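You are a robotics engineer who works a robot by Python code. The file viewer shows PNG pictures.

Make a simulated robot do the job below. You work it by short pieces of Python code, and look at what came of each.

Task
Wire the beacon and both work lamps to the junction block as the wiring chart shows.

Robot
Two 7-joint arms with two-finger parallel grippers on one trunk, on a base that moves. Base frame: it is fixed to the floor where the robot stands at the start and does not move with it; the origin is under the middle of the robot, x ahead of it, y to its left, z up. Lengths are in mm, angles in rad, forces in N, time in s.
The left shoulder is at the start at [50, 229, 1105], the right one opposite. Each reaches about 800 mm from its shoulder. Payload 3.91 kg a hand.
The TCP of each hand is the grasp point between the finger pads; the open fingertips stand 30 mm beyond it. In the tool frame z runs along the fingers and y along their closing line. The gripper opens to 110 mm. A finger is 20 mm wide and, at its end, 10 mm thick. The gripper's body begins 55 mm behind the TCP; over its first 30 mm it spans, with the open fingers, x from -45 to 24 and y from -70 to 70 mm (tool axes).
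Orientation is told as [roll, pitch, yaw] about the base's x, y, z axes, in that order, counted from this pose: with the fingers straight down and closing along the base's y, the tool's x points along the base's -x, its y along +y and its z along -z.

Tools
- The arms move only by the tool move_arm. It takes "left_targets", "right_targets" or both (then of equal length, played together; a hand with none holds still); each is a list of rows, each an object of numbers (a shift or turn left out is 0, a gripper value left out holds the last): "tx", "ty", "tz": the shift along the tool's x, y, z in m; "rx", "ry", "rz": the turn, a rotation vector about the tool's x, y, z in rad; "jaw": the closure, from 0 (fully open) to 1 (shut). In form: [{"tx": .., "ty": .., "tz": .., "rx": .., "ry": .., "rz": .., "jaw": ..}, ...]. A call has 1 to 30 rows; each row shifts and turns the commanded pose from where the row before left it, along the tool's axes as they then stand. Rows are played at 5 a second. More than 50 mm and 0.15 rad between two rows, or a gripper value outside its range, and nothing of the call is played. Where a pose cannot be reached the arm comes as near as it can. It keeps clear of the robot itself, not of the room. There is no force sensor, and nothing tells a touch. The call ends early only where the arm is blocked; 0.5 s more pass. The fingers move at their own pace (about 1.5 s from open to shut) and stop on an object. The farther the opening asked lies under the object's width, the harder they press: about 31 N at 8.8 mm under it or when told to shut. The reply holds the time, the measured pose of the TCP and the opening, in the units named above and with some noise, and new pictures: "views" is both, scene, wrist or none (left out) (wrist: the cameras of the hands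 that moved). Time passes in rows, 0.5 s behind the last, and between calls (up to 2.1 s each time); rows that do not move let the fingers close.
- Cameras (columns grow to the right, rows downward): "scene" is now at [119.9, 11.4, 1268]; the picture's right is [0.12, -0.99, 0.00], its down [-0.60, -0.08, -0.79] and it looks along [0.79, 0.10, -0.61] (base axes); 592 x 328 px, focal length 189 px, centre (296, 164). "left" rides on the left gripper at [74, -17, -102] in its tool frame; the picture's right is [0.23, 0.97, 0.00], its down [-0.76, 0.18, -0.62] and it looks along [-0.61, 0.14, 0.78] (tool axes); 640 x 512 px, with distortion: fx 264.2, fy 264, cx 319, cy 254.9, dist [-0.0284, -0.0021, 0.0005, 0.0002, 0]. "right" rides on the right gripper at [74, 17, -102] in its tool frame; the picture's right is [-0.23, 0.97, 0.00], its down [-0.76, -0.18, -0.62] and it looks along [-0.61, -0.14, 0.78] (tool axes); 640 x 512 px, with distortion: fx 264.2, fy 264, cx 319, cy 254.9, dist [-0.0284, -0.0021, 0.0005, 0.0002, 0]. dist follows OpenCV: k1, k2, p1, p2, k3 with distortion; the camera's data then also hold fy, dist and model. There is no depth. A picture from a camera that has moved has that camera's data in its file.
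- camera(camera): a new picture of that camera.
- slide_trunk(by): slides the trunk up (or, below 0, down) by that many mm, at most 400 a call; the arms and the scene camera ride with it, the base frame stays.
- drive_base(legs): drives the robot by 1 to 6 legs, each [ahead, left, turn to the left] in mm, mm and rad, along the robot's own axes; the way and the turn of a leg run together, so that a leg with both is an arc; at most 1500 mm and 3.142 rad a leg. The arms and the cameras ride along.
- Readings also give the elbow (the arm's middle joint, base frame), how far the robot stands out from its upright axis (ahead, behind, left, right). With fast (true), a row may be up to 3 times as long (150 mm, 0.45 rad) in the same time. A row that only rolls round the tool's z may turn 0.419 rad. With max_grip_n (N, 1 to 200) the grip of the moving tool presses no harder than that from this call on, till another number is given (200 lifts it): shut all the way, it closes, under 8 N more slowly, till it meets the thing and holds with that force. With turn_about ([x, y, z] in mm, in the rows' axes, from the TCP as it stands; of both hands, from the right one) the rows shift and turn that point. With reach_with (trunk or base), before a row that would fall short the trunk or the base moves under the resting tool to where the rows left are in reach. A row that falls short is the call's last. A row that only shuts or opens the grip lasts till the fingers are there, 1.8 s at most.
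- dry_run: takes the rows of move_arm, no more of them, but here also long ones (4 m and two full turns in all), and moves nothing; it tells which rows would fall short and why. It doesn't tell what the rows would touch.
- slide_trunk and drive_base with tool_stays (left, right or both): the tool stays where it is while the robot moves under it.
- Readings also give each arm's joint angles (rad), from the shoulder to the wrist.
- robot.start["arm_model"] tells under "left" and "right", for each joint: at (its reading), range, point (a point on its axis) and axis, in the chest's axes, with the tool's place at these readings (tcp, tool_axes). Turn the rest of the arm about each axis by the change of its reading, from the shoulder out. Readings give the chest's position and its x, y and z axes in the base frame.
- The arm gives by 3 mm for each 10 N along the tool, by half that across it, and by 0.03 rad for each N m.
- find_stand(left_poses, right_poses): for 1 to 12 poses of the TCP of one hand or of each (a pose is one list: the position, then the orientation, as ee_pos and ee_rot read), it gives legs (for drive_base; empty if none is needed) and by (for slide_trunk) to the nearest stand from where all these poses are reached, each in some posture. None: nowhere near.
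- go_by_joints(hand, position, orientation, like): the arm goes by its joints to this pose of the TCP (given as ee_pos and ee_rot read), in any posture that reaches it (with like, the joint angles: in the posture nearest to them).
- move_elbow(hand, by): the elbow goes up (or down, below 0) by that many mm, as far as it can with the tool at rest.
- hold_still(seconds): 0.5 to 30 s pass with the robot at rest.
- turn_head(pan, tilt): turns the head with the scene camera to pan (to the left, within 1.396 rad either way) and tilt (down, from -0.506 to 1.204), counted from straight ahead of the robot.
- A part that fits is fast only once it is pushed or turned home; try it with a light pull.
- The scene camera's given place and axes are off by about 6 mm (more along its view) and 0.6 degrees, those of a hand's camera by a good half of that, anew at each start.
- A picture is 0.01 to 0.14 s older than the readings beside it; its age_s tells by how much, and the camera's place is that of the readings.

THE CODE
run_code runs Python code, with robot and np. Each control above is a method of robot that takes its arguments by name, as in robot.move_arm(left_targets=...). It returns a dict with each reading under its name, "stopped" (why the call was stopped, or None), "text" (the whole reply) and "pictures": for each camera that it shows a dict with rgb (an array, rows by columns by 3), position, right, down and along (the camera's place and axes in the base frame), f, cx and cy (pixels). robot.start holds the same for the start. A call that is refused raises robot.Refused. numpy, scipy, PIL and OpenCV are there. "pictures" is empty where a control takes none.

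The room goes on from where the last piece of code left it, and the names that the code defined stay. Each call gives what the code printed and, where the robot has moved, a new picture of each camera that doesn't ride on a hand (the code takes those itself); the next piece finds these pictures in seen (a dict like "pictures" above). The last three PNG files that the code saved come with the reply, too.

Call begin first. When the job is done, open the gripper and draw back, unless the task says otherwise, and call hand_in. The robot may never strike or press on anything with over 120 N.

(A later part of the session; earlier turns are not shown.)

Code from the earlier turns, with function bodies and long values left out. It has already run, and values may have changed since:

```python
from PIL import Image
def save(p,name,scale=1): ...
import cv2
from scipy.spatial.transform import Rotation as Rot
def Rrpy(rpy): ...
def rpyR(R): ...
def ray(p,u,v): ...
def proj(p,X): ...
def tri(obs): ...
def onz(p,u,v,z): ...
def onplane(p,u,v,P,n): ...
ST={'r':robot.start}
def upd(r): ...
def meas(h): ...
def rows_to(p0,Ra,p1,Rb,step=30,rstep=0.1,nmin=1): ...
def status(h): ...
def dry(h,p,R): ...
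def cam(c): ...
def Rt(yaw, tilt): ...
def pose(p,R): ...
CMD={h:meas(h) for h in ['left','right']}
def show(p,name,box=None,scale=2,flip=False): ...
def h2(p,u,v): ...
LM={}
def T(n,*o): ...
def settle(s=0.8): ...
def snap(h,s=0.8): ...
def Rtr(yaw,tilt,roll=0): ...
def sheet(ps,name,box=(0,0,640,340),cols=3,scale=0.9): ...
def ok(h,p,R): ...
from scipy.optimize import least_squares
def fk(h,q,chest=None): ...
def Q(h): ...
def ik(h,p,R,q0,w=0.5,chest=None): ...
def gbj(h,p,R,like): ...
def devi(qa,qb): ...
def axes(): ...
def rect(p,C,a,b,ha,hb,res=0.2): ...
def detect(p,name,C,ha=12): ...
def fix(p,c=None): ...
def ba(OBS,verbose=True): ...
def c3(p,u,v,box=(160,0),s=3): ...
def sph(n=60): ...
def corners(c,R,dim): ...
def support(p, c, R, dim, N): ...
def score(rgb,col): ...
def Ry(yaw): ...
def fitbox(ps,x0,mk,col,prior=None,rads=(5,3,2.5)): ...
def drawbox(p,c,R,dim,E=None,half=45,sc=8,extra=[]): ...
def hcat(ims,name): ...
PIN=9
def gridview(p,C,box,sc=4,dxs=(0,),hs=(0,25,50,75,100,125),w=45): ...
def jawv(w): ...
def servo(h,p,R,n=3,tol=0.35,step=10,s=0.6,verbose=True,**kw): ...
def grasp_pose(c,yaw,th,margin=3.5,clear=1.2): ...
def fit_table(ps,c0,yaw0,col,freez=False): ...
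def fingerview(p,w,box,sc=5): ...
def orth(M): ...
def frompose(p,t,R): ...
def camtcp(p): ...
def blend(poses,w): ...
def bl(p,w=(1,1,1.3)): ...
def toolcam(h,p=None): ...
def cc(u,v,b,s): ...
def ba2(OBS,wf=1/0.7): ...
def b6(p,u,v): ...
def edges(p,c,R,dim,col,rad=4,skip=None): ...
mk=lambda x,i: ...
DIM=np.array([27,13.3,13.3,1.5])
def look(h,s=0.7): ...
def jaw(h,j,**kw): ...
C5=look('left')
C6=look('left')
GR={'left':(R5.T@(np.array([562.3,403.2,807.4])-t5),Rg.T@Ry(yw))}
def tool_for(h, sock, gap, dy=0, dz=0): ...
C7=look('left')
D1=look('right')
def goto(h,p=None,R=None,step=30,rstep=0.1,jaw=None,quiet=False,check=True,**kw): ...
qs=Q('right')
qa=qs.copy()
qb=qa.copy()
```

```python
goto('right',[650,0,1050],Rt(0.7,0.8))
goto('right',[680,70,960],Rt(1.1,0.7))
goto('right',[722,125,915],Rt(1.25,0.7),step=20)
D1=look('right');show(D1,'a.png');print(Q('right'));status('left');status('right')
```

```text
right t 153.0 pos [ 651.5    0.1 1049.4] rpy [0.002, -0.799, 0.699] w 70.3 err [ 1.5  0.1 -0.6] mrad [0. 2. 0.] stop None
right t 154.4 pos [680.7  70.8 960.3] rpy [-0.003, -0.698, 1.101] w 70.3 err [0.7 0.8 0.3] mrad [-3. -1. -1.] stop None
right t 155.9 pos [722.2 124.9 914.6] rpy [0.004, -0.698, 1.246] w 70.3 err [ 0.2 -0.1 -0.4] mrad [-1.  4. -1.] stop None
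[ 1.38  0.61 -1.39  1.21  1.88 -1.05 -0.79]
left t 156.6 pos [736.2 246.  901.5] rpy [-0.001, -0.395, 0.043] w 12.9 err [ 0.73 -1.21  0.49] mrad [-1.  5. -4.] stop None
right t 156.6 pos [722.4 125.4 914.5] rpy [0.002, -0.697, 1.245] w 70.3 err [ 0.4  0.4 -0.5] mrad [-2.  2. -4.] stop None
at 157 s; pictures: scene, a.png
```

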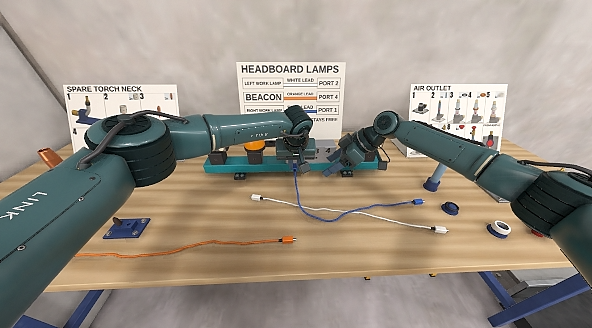

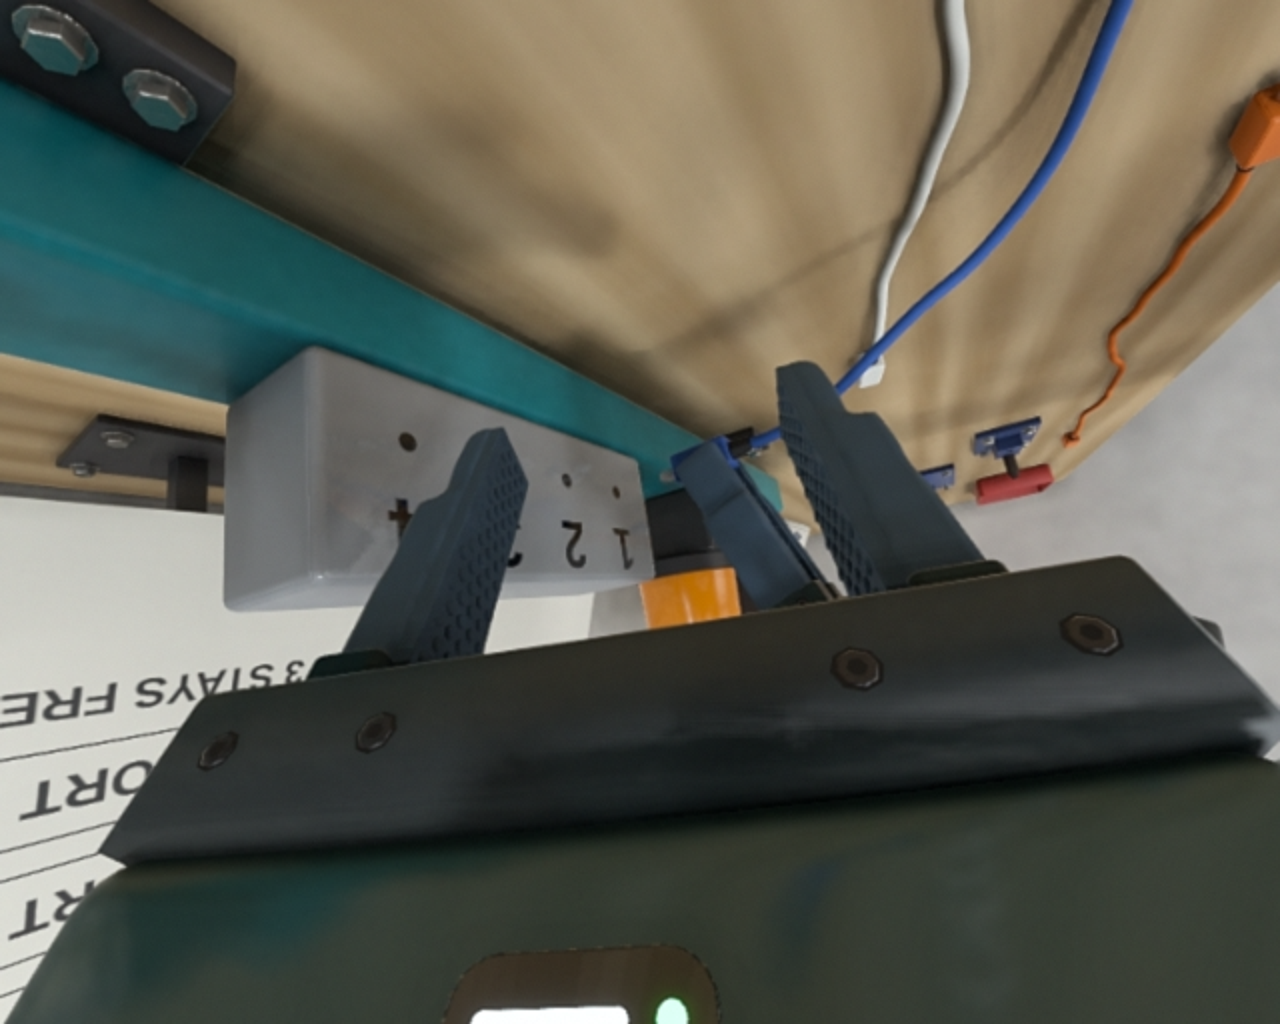

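```python
def detect(p,name,C,ha=10):
    n,e,z=axes()
    d=(C-p['position']);dist=np.linalg.norm(d)
    if d@p['along']/dist<0.55: return None
    u,v=proj(p,C)[0]
    if not(12<u<628 and 12<v<330) or dist>360 or d@n/dist<0.3: return None
    im,ua,ub=rect(p,C,-e,-z,ha,ha)
    g=im.astype(np.float32).mean(2)
    x=np.arange(-6,6.01,0.2);rr=np.hypot(*np.meshgrid(x,x))
    t=(rr>3.0).astype(np.float32) if name[0]=='p' else np.exp(-((rr-3.7)/0.7)**2).astype(np.float32)
    t=cv2.GaussianBlur(t,(0,0),2.5)
    m=cv2.matchTemplate(g,t,cv2.TM_CCOEFF_NORMED)
    j,i=np.unravel_index(m.argmax(),m.shape);sc=m[j,i]
    if not(0<i<m.shape[1]-1 and 0<j<m.shape[0]-1): return None
    di=.5*(m[j,i-1]-m[j,i+1])/(m[j,i-1]-2*sc+m[j,i+1]);dj=.5*(m[j-1,i]-m[j+1,i])/(m[j-1,i]-2*sc+m[j+1,i])
    a=-ha+(i+di+30)*.2;b=-ha+(j+dj+30)*.2
    X=C-a*e-b*z
    return proj(p,X)[0],sc,im,X
USED=set()
def register(p,verbose=True):
    ob=[]
    for nme,C in LM.items():
        if nme in USED: continue
        d=detect(p,nme,C)
        if d is not None and d[1]>(0.88 if nme[0]=='p' else 0.7): ob.append((nme,d[0]))
    t,R=p['T']
    def mv(x):
        q=dict(p);dR=Rot.from_rotvec(x[3:]/1000).as_matrix()
        q['position']=t+x[:3]+dR@(p['position']-t)
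        for k in ('right','down','along'): q[k]=dR@p[k]
        q['T']=(t+x[:3],dR@R);return q
    def f(x):
        q=mv(x);return np.concatenate([(proj(q,LM[n])[0]-uv)/0.2 for n,uv in ob]+[x[:3]/0.6,x[3:]/1.5])
    s=least_squares(f,np.zeros(6))
    if verbose: print('reg',p['h'],[o[0] for o in ob],s.x,'res',(s.fun[:-6]*.2).round(1))
    return mv(s.x)
def plug_w(h,p):
    t,R=p['T'];ct,Rt_=GR[h];return t+R@ct,R@Rt_
def rel(sock,c,R):
    n,e,z=axes();tip=c+R[:,0]*(DIM[0]/2+PIN);d=tip-LM[sock]
    return np.array([-d@n,d@e,d@z]),np.array([R[:,0]@e,R[:,0]@z])
C8=register(look('left'));D1=register(look('right',0))
c,R=plug_w('left',C8);print(rel('p1',c,R))
hcat([drawbox(C8,c,R,DIM,half=40,sc=9,extra=[LM['p1']]),drawbox(D1,c,R,DIM,half=45,sc=8,extra=[LM['p1']])],'a.png')
show(D1,'b.png',(300,200,400,270),12)
```

```text
reg left ['p2', 'p3', 'p4', 'be', 'll'] [ 0.65  0.7  -0.24 -0.1  -0.03 -0.97] res [-0.2 -0.  -0.   0.   0.2  0.   0.3  0.  -0.2  0. ]
reg right ['p1', 'p2', 'p4'] [ 0.53 -1.06 -0.45 -0.55  0.09 -0.33] res [ 0.  -0.1  0.   0.  -0.1 -0. ]
(array([29.25, -0.04,  0.06]), array([-0., -0.]))
at 157 s; pictures: scene, a.png, b.png
```

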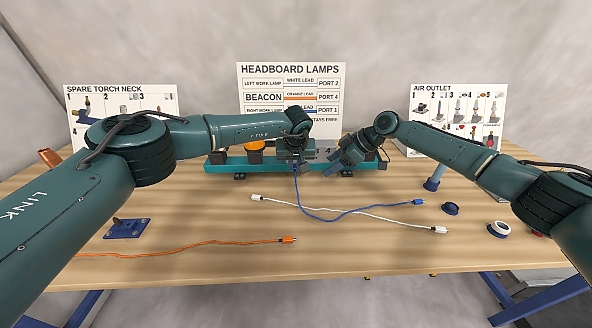

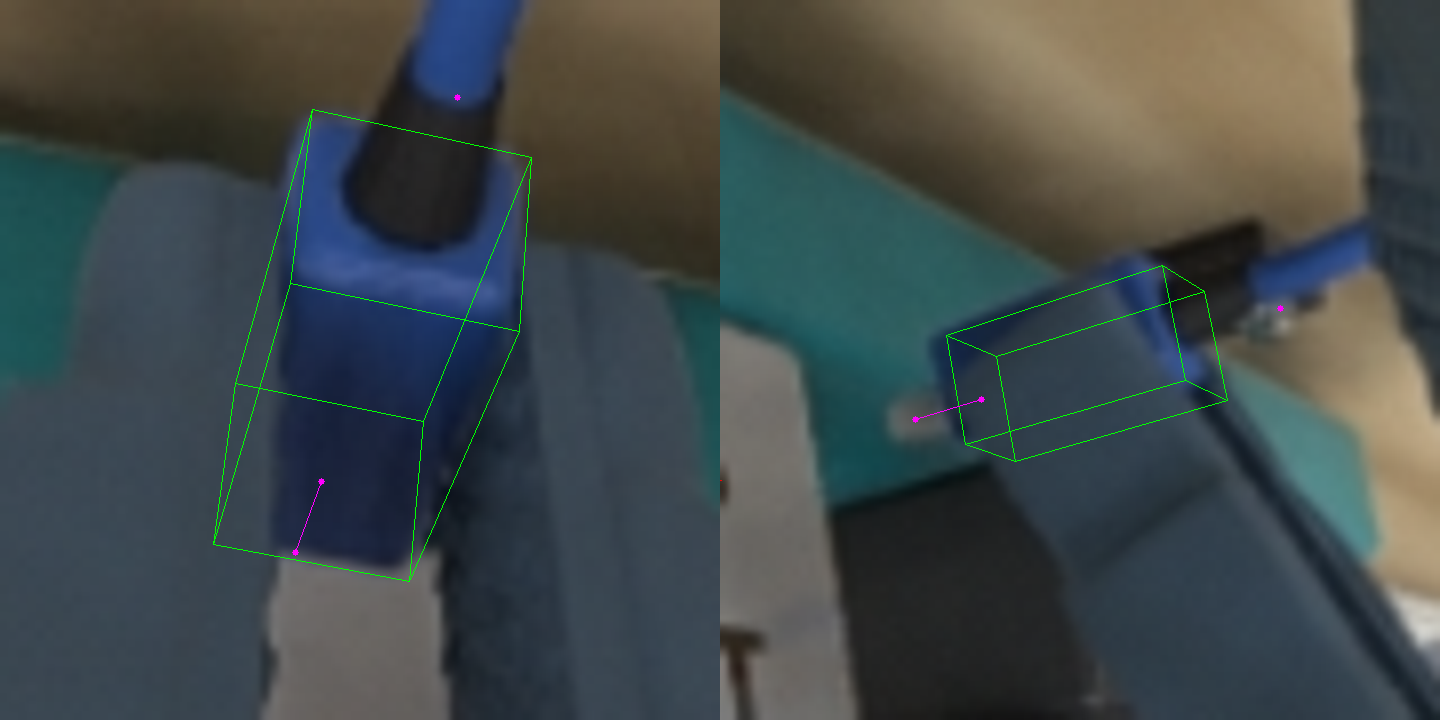

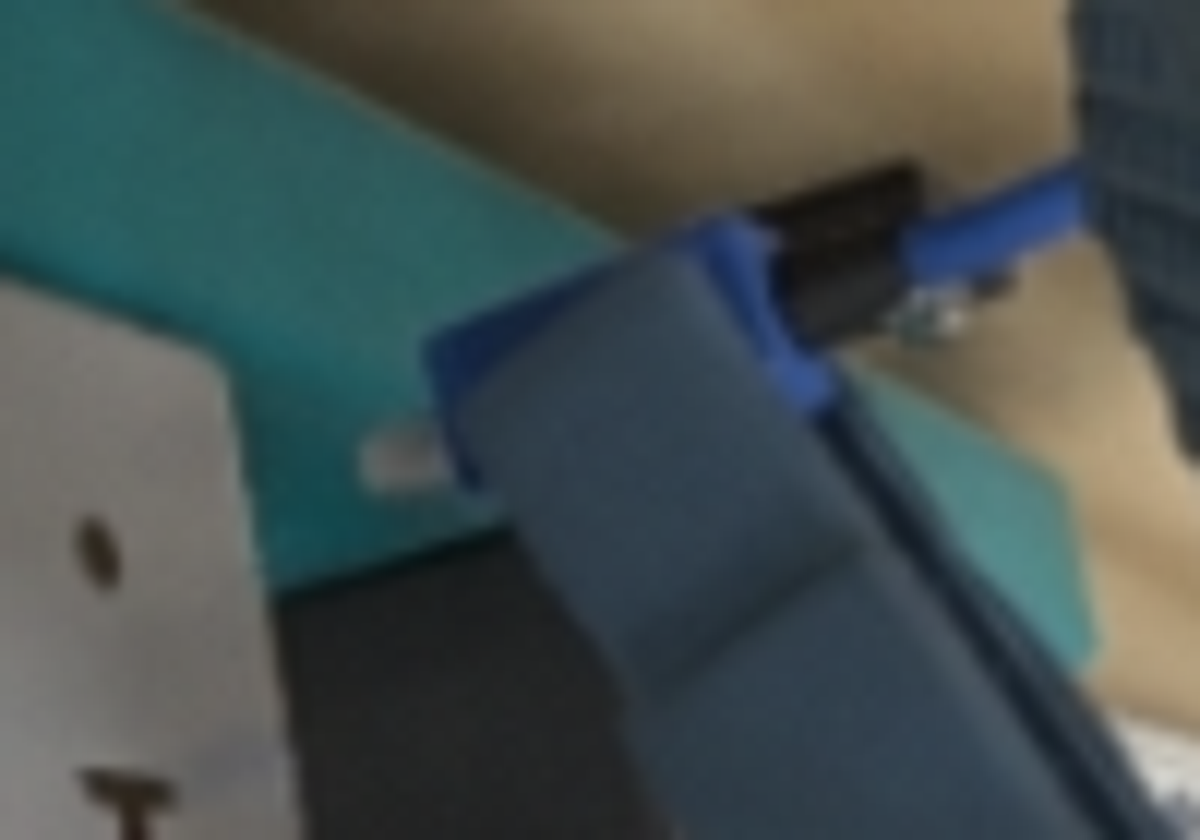

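```python
def sideview(p,sock,q=None,h=None,x0=-75,x1=10,yoff=0,res=0.06):
    # picture mapped onto the vertical plane through the socket axis; right = into socket, up = up
    n,e,z=axes();C=LM[sock]+(x0+x1)/2*n+yoff*e
    im,ua,ub=rect(p,C,n,-z,(x1-x0)/2,22,res);im=im.copy()
    def px(X):
        u,v=proj(p,X)[0];Y=onplane(p,u,v,C,e)-C
        return int(round((Y@n-ua[0])/res)),int(round((-Y@z-ub[0])/res))
    for xx in range(int(np.ceil(x0/5))*5,x1+1,5):
        a=px(LM[sock]+xx*n+yoff*e);cv2.line(im,(a[0],0),(a[0],18),(255,255,255),1);cv2.putText(im,str(xx),(a[0]-10,32),0,0.45,(255,255,255))
    for zz in (-2.75,0,2.75):
        a=px(LM[sock]+zz*z+yoff*e)
        for xx in range(0,im.shape[1],16): cv2.line(im,(xx,a[1]),(xx+4,a[1]),(255,255,0) if zz==0 else (255,120,0),1)
    if q is not None:
        c,R=plug_w(h,q);t,Rt_=q['T'];s=np.sign((p['position']-c)@R[:,1])
        P=[c+R@np.array([a*DIM[0]/2,s*DIM[1]/2,b*DIM[2]/2]) for a,b in [(1,1),(1,-1),(-1,-1),(-1,1),(1,1)]]
        for a,b in zip(P,P[1:]): cv2.line(im,px(a),px(b),(0,255,0),1)
        s=np.sign((p['position']-t)@Rt_[:,1])
        for yy in (6.5,15):
            P=[t+Rt_@np.array(v) for v in [(10,s*yy,12),(10,s*yy,30),(-10,s*yy,30),(-10,s*yy,12)]]
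            for a,b in zip(P,P[1:]): cv2.line(im,px(a),px(b),(255,0,0),1)
        for a in (DIM[0]/2+PIN,DIM[0]/2,-DIM[0]/2-10): cv2.circle(im,px(c+a*R[:,0]),3,(255,0,255),-1)
    return im
def avg(h,k=4):
    p=look(h);acc=[p['rgb'].astype(np.float32)]
    for i in range(k-1):
        settle(0.5);acc.append(cam(h)['rgb'].astype(np.float32))
    p=dict(p);p['rgb']=np.clip(np.mean(acc,0)+.5,0,255).astype(np.uint8);return p
def bright(im,g=0.7): return (255*(im/255.)**g).astype(np.uint8)
Image.fromarray(bright(sideview(D1,'p1',C8,'left',x0=-85))).save('a.png')
```

```text
at 157 s; pictures: a.png
```

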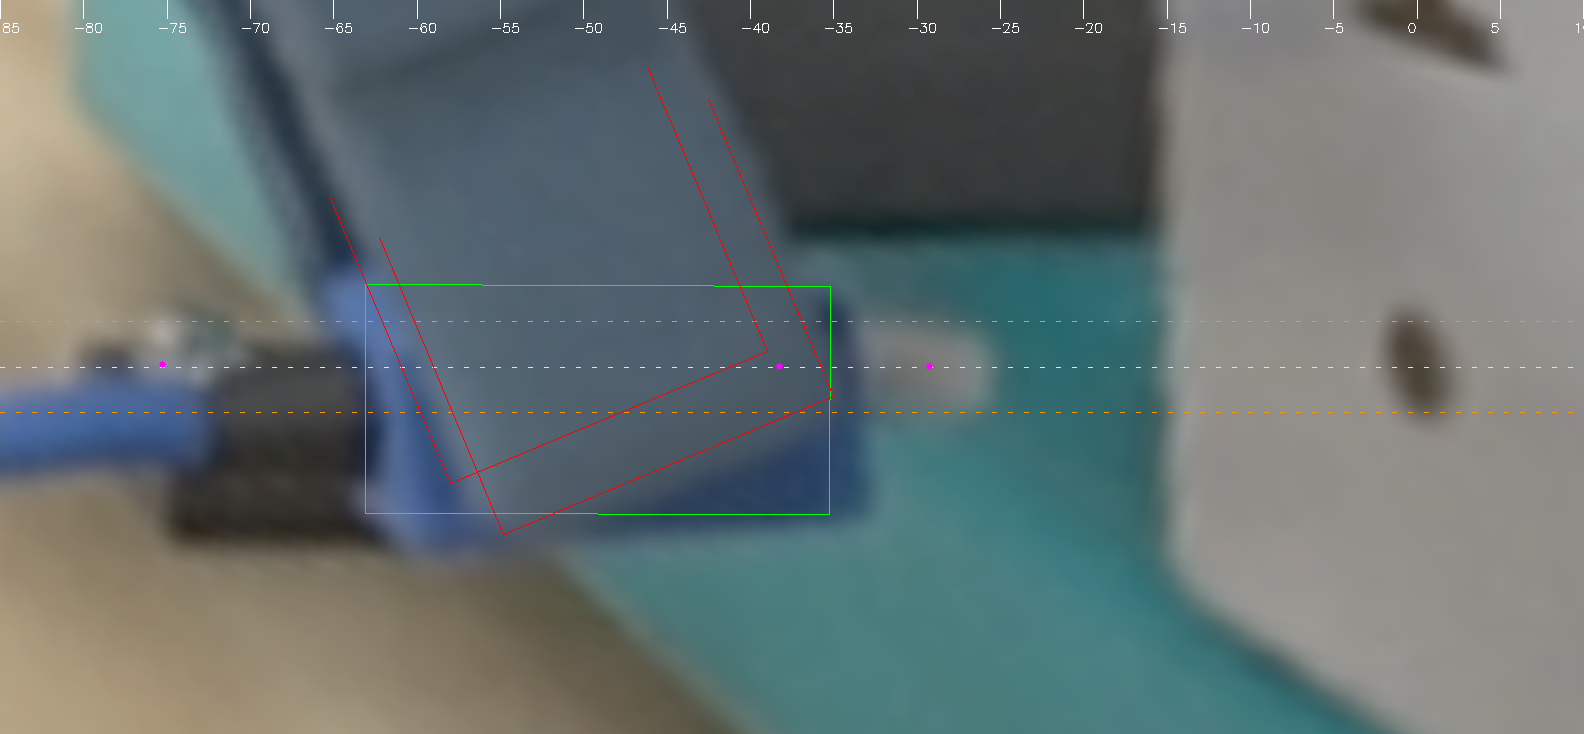

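```python
PIN=10
def set_grip(h,q,sock,tipx,tipz,pitch):
    n,e,z=axes();c,R=plug_w(h,q);tip0=c+R[:,0]*(DIM[0]/2+PIN)
    tip=LM[sock]+tipx*n+tipz*z+((tip0-LM[sock])@e)*e
    cur=np.arcsin(R[2,0]);R2=R@Rot.from_euler('y',-(pitch-cur)).as_matrix()
    c2=tip-R2[:,0]*(DIM[0]/2+PIN);t,Rt_=q['T']
    GR[h]=(Rt_.T@(c2-t),Rt_.T@R2);print('grip',GR[h][0],'tilt',np.arcsin(GR[h][1][2,0]))
set_grip('left',C8,'p1',-25.5,-0.2,0.072)
sheet([C5,C6,C7,C8],'b.png',box=(295,170,355,245),cols=4,scale=7)
OFF={'left':C8['T'][0]-CMD['left'][0]};print(OFF)
p,R=tool_for('left','p1',6);goto('left',p-OFF['left'],R,step=6,rstep=0.03)
C9=register(look('left'));D2=register(avg('right'))
print(rel('p1',*plug_w('left',C9)))
Image.fromarray(bright(sideview(D2,'p1',C9,'left',x0=-70))).save('a.png')
hcat([drawbox(C9,*plug_w('left',C9),DIM,half=40,sc=9,extra=[LM['p1']])],'c.png')
```

```text
grip [-1.56  0.01 31.65] tilt 0.32602783052708184
{'left': array([0.8 , 0.09, 0.12])}
left t 158.6 pos [757.6 248.2 903.4] rpy [0.004, -0.33, 0.043] w 12.9 err [ 0.62  0.05 -0.41] mrad [ 4. -4. -2.] stop None
reg left ['p2', 'p3', 'p4', 'be', 'll'] [ 0.6   0.12  0.29  0.95 -0.15 -1.78] res [-0.1 -0.1 -0.1 -0.1  0.1  0.1  0.3  0.  -0.2  0.1]
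reg right ['p1', 'p2', 'p4'] [ 0.63 -0.95 -0.52 -1.11  0.07 -0.31] res [-0.  -0.2  0.1  0.1 -0.1  0. ]
(array([ 5.91, -0.18,  0.37]), array([-0.,  0.]))
at 162 s; pictures: scene, b.png, a.png, c.png
```

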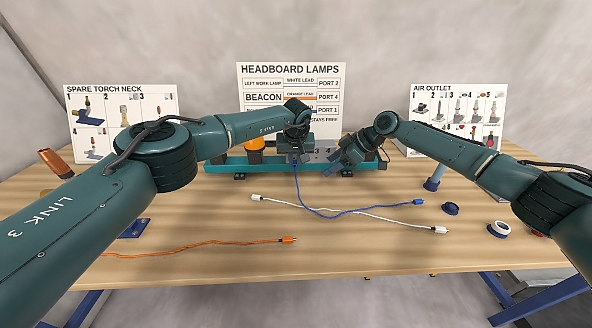

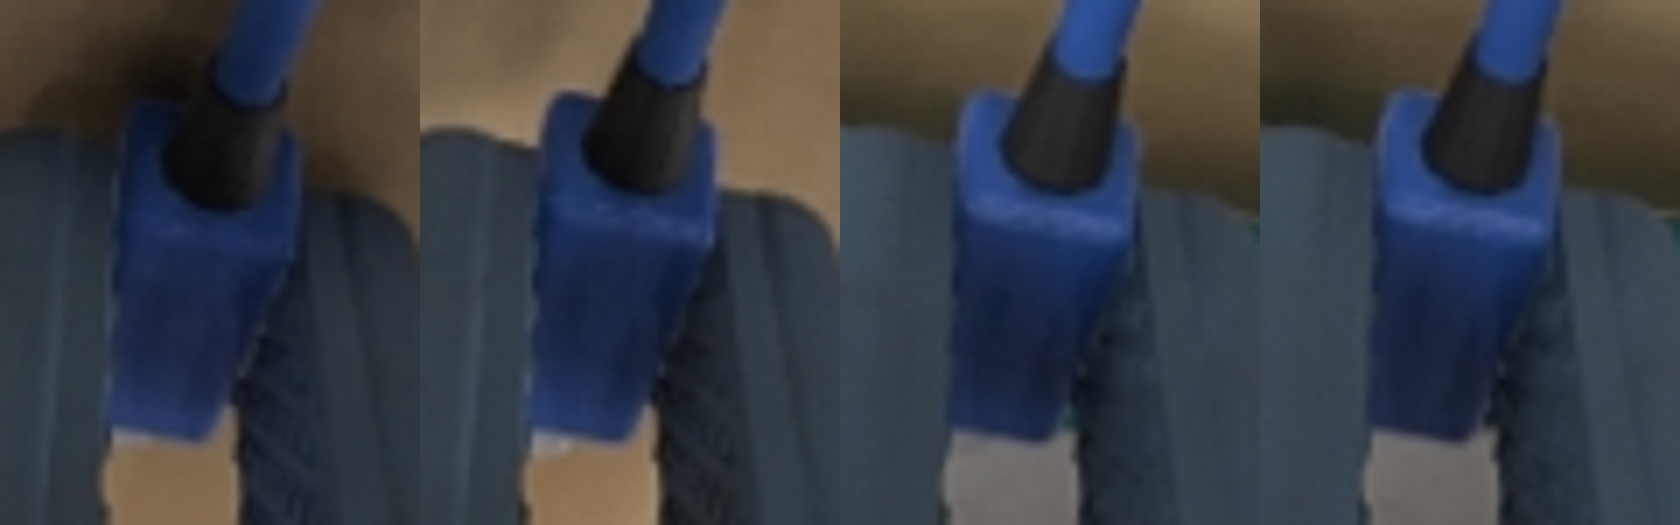

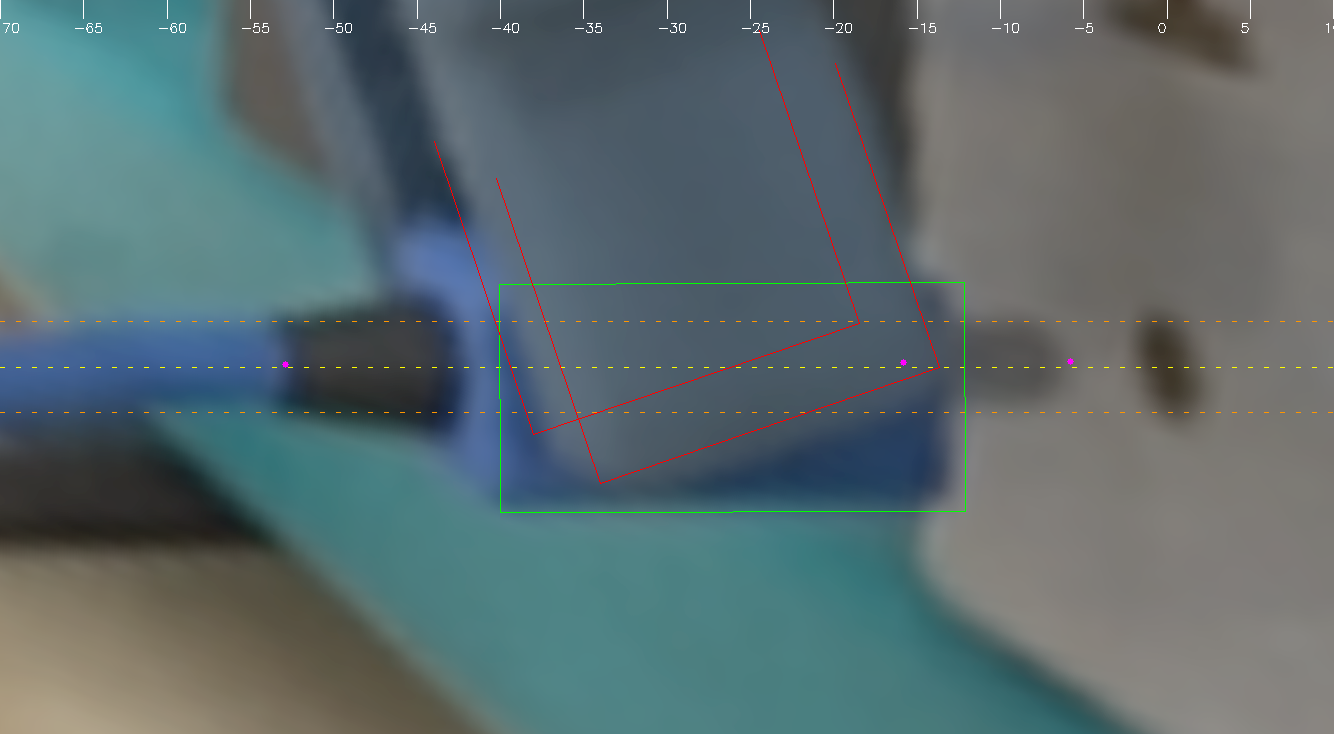

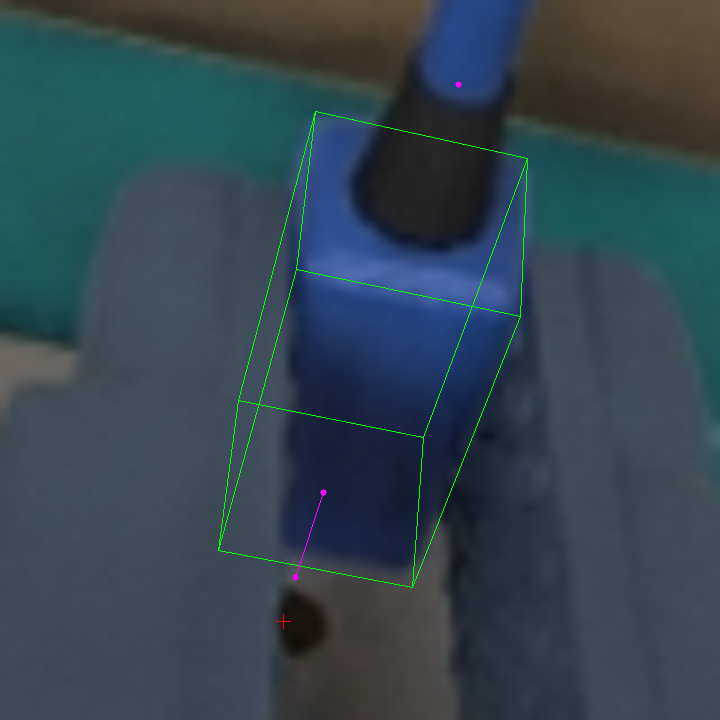

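```python
def nudge(h,dn=0,de=0,dz=0,step=1.5,**kw):
    n,e,z=axes();return goto(h,CMD[h][0]+dn*n+de*e+dz*z,step=step,quiet=True,**kw)
def check(h,sock,name='a.png',x0=-70,k=2):
    o='right' if h=='left' else 'left'
    a=register(look(h),False);b=register(avg(o,k),False)
    r=rel(sock,*plug_w(h,a));print('gap,dy,dz',r[0],'ang',r[1].round(3).tolist(),'T-CMD',a['T'][0]-CMD[h][0],'w',ST['r'][h+'_gripper_width'])
    s=bright(sideview(b,sock,a,h,x0=x0,res=0.07));d=drawbox(a,*plug_w(h,a),DIM,half=40,sc=8,extra=[LM[sock]])
    H=min(s.shape[0],d.shape[0]);hcat([s[:H],bright(d[:H])],name)
    return a,b
nudge('left',0,0.1,-0.2)
nudge('left',11)
a,b=check('left','p1')
```

```text
gap,dy,dz [-3.15  0.03 -0.07] ang [0.002, -0.002] T-CMD [-1.01 -0.04  0.31] w 12.9
at 166 s; pictures: scene, a.png
```

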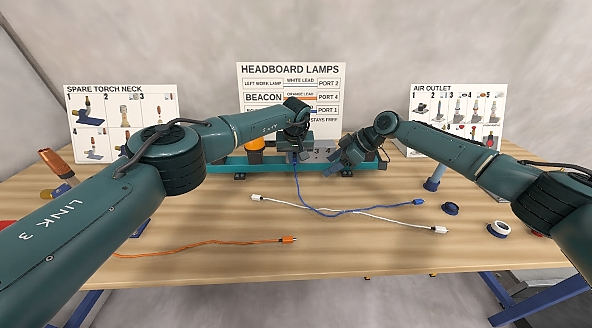

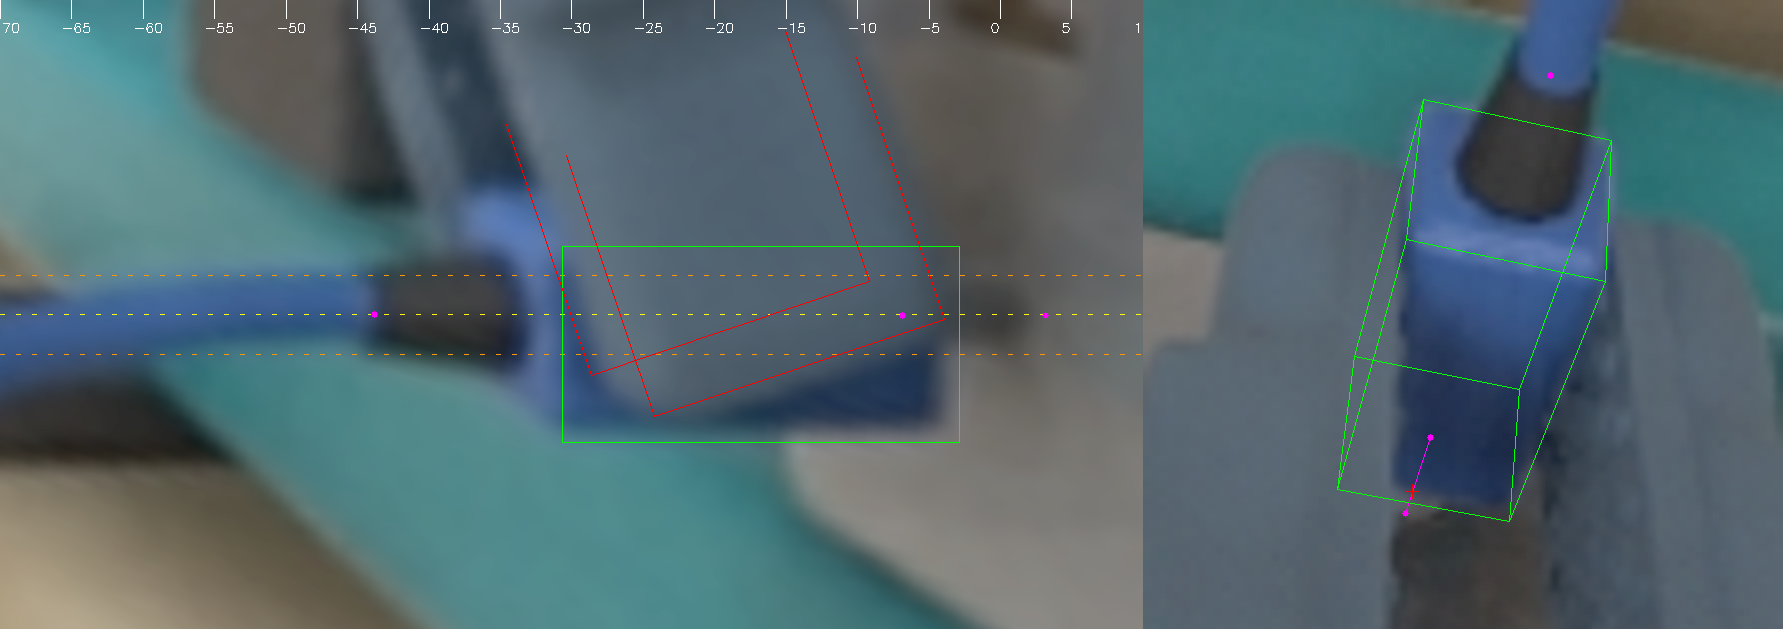

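```python
nudge('left',4,step=1)
a,b=check('left','p1');print(Q('left'),ST['r']['chest position'],ST['r']['robot x, y, heading'])
```

```text
gap,dy,dz [-5.2   0.03 -0.08] ang [0.003, -0.005] T-CMD [-2.84 -0.21  0.42] w 12.9
[ 1.58 -0.14 -1.73  0.55 -1.64  1.26 -2.37] [111.0, 250.6, 1106.2] [112.6, 248.4, 0.004]
at 168 s; pictures: scene, a.png
```

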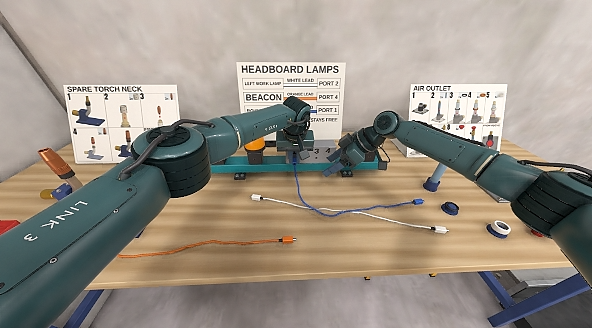

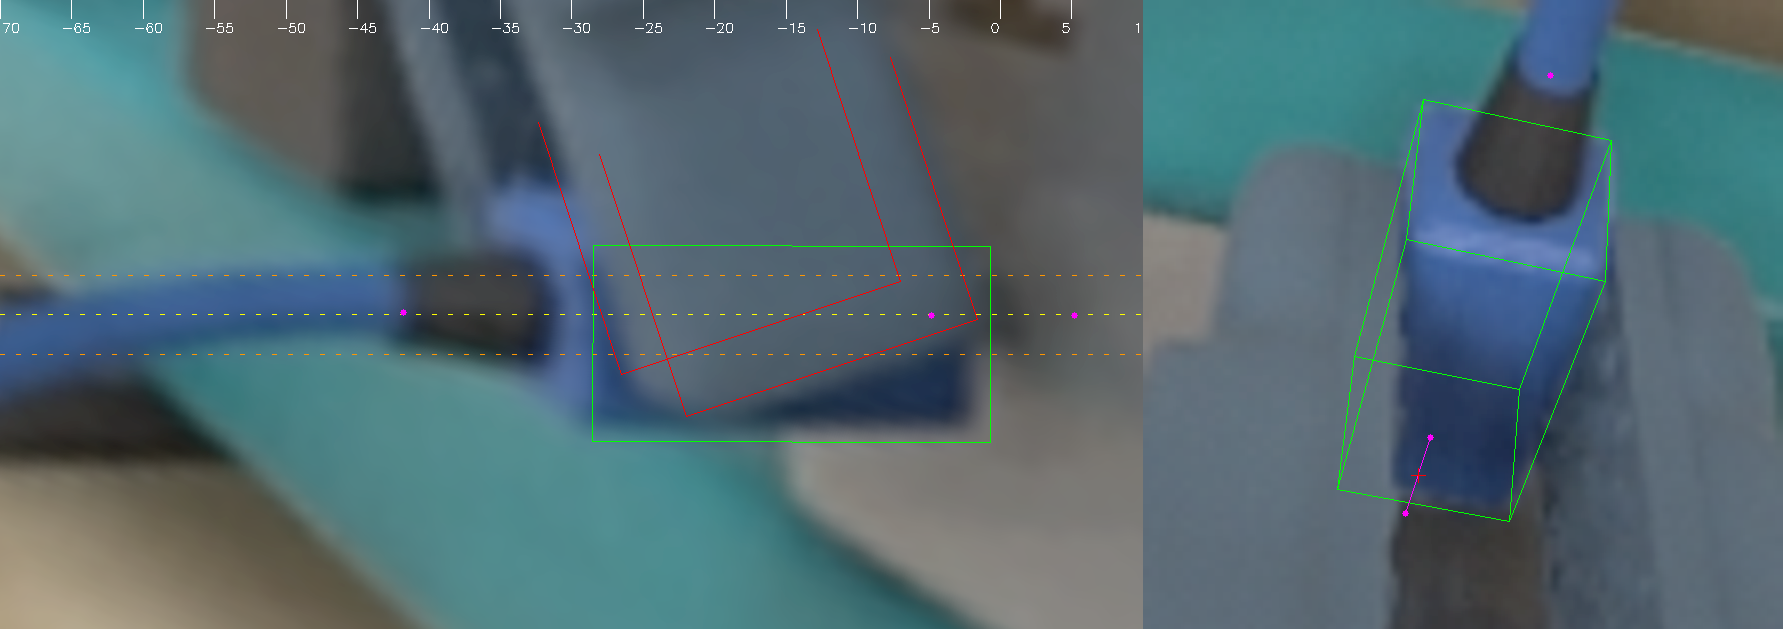

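```python
nudge('left',3,step=1)
a,b=check('left','p1','a.png')
nudge('left',3,step=1)
a,b=check('left','p1','b.png')
```

```text
gap,dy,dz [-6.21  0.   -0.07] ang [0.002, -0.008] T-CMD [-4.74 -0.33  0.53] w 12.9
gap,dy,dz [-10.11   0.01  -0.09] ang [0.002, -0.007] T-CMD [-3.88 -0.27  0.47] w 12.9
at 174 s; pictures: scene, a.png, b.png
```

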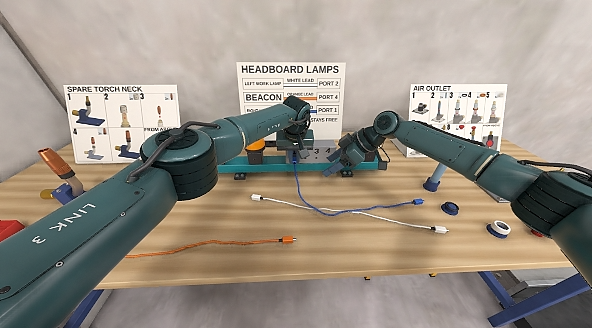

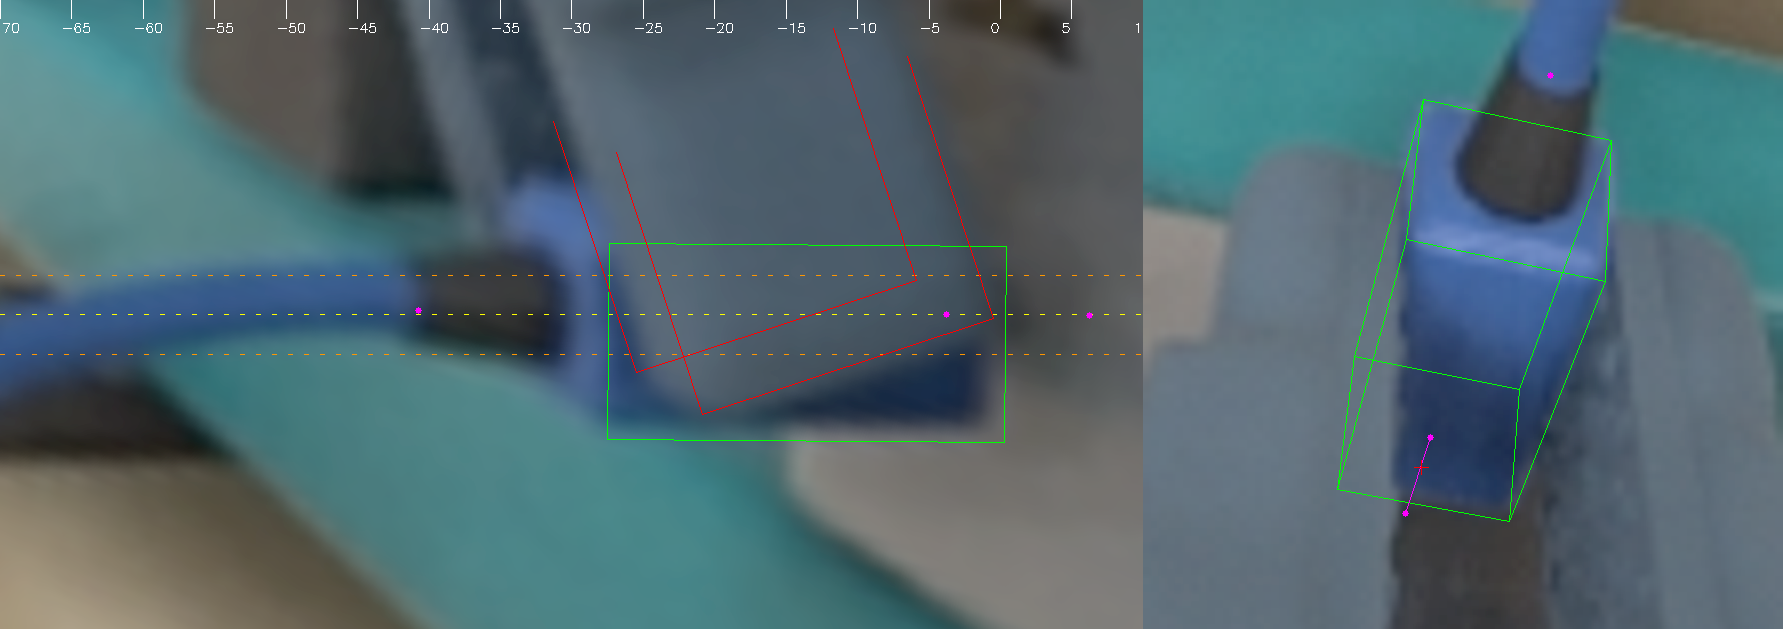

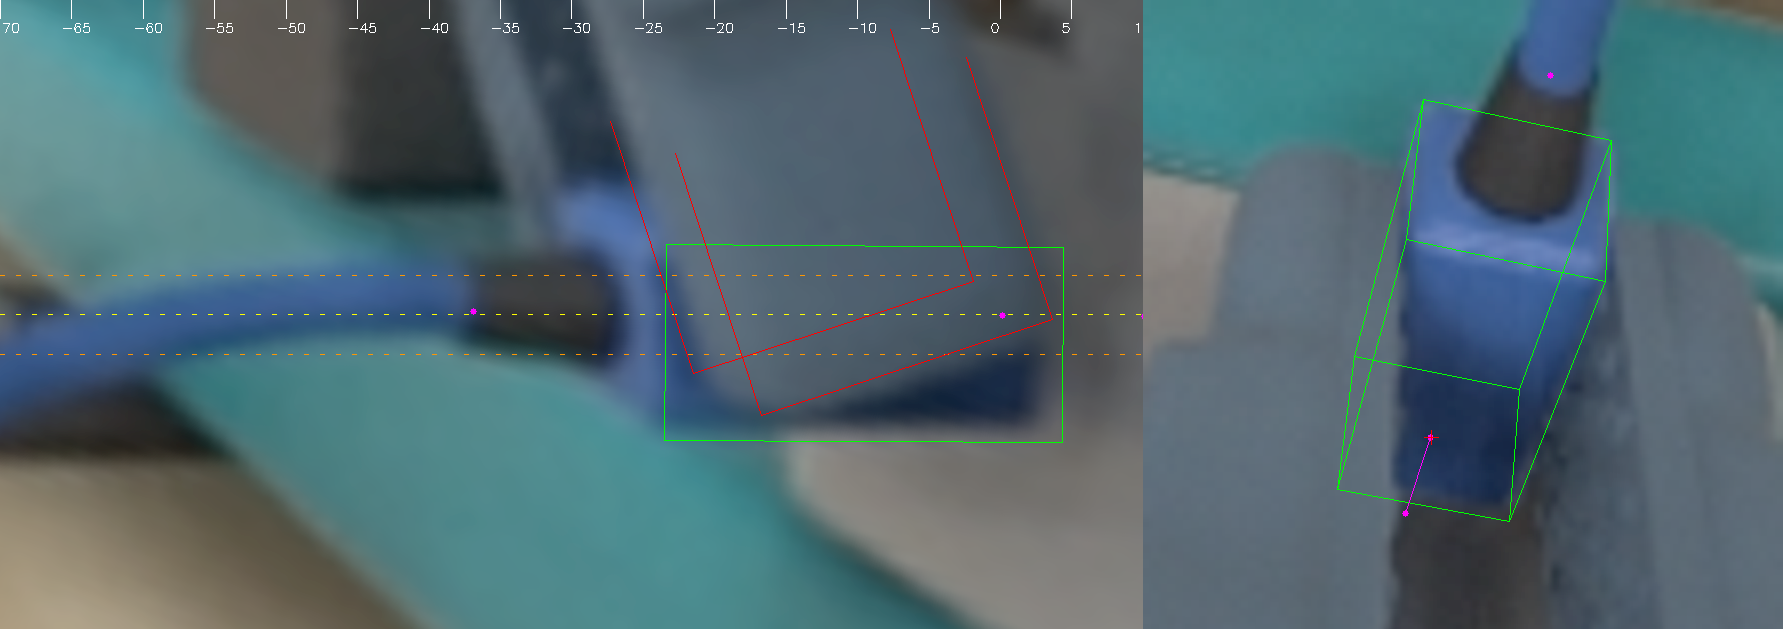

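```python
def depth(h,sock):
    a=register(look(h),False);r=rel(sock,*plug_w(h,a));n,e,z=axes()
    print('gap,dy,dz',r[0],'lag',round(float((CMD[h][0]-a['T'][0])@n),2),'w',ST['r'][h+'_gripper_width']);return r[0][0],(CMD[h][0]-a['T'][0])@n,a
nudge('left',1.5,step=1);g,lag,a=depth('left','p1')
nudge('left',-lag-0.5,step=1.5);g,lag,a=depth('left','p1')
nudge('left',-2.0,step=1);g,lag,a=depth('left','p1')
a,b=check('left','p1','a.png')
```

```text
gap,dy,dz [-10.58   0.01  -0.1 ] lag 4.89 w 12.9
gap,dy,dz [-10.55   0.01  -0.07] lag -0.23 w 12.9
gap,dy,dz [-10.51   0.03  -0.03] lag -2.08 w 12.9
gap,dy,dz [-10.5    0.04  -0.02] ang [0.002, 0.004] T-CMD [2.07 0.08 0.15] w 12.9
at 180 s; pictures: scene, a.png
```

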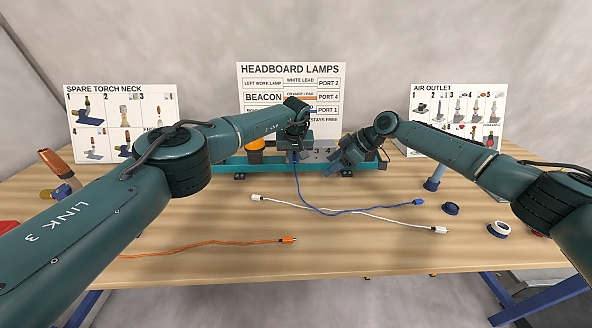

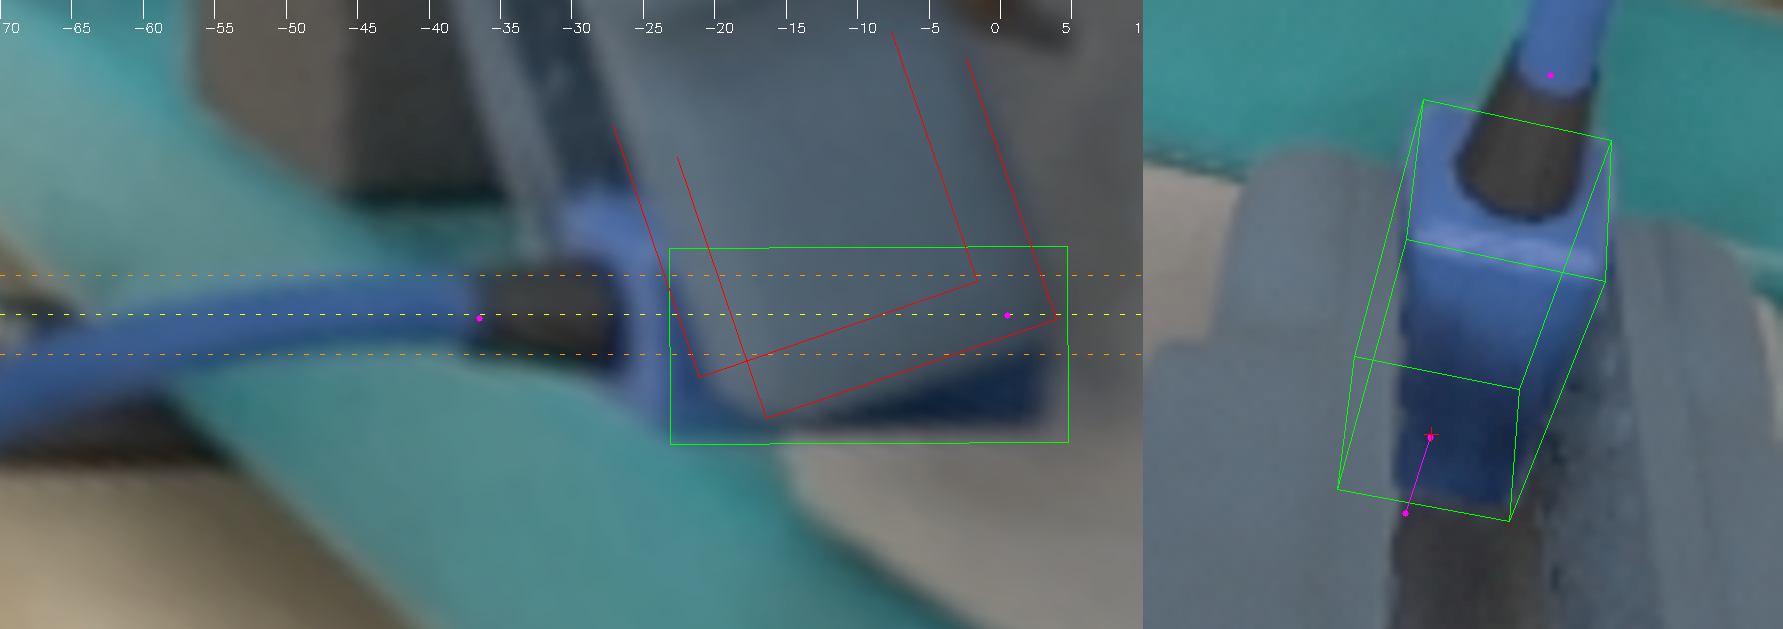

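```python
nudge('left',2.08+4.9,step=1.5);g,lag,a=depth('left','p1')
nudge('left',1.8,step=1);g,lag,a=depth('left','p1')
nudge('left',-lag-0.5,step=1.5);g,lag,a=depth('left','p1')
a,b=check('left','p1','a.png')
```

```text
gap,dy,dz [-10.56   0.08  -0.09] lag 4.48 w 12.9
gap,dy,dz [-10.58   0.06  -0.13] lag 6.18 w 12.9
gap,dy,dz [-10.52   0.05  -0.04] lag -0.1 w 12.9
gap,dy,dz [-10.52   0.05  -0.04] ang [0.001, 0.001] T-CMD [0.1  0.   0.26] w 12.9
at 187 s; pictures: scene, a.png
```

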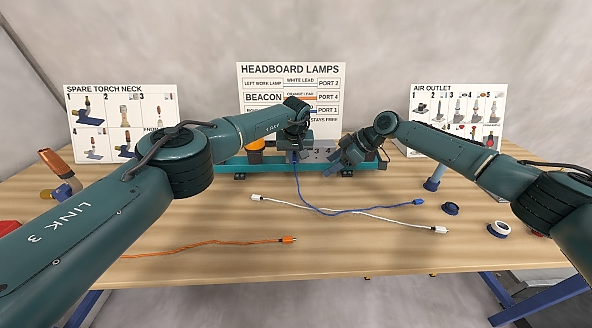

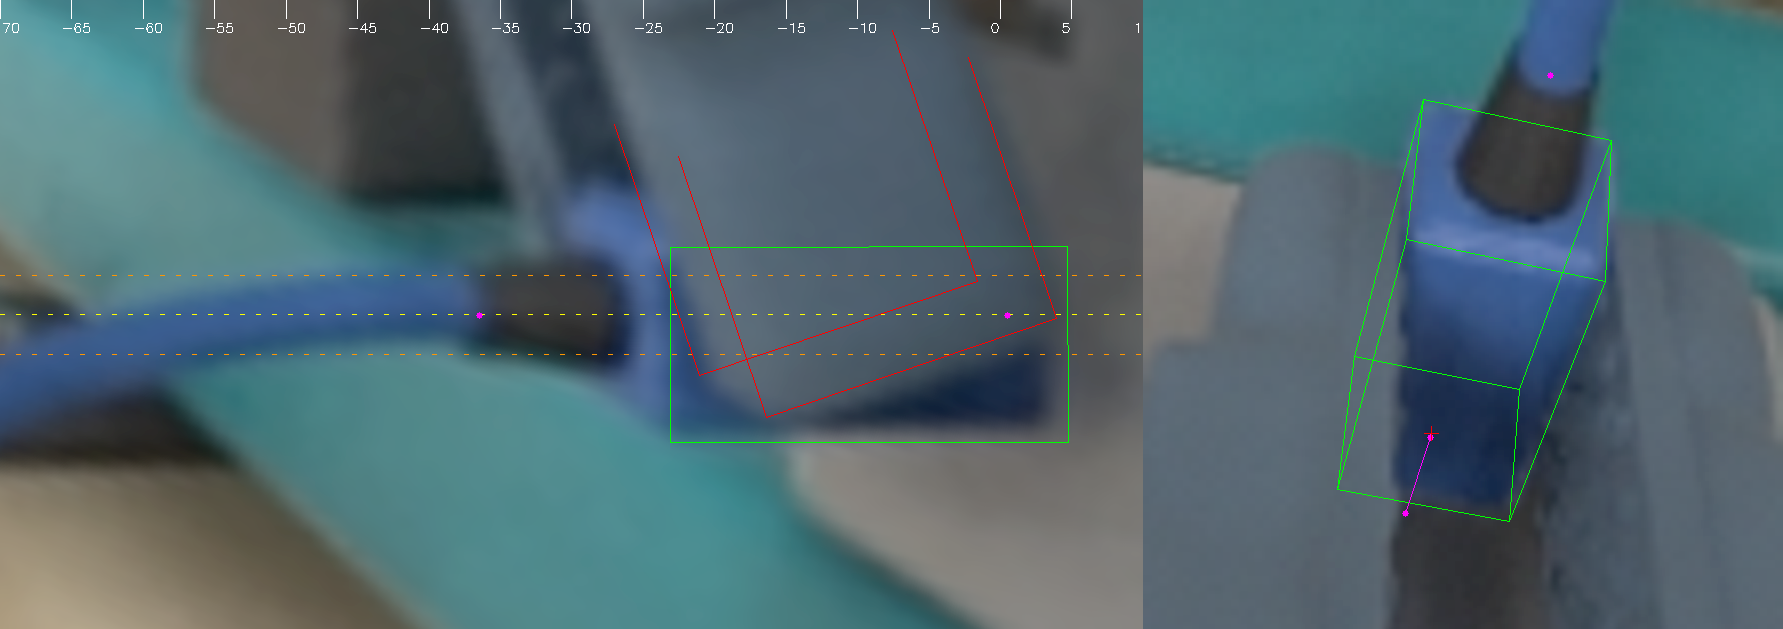

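```python
def release(h,w=26,up=45):
    jaw(h,jawv(w));settle(0.5)
    p,R=CMD[h];n,e,z=axes()
    goto(h,p-R[:,2]*up-n*8,step=8)
release('left');USED.add('p1')
a=register(look('left'));b=register(avg('right'))
Image.fromarray(bright(sideview(b,'p1',x0=-70))).save('a.png');show(a,'b.png')
```

```text
left t 187.5 pos [774.  249.1 903.4] rpy [-0.002, -0.327, 0.049] w 26.0 err [-0.16  0.06 -0.21] mrad [-2. -1.  2.] stop None
left t 189.8 pos [751.4 248.1 947.4] rpy [-0.002, -0.327, 0.047] w 26.0 err [-0.37  0.09  1.16] mrad [-2. -1.  0.] stop None
reg left ['p2', 'p3', 'p4', 'be'] [ 0.21  0.26 -0.09  0.3  -0.06  0.58] res [-0.1 -0.  -0.   0.   0.1  0.   0.  -0. ]
reg right ['p2', 'p4'] [ 0.37 -1.03 -0.78 -0.48  0.3  -0.35] res [ 0.  -0.  -0.1 -0. ]
at 193 s; pictures: scene, a.png, b.png
```

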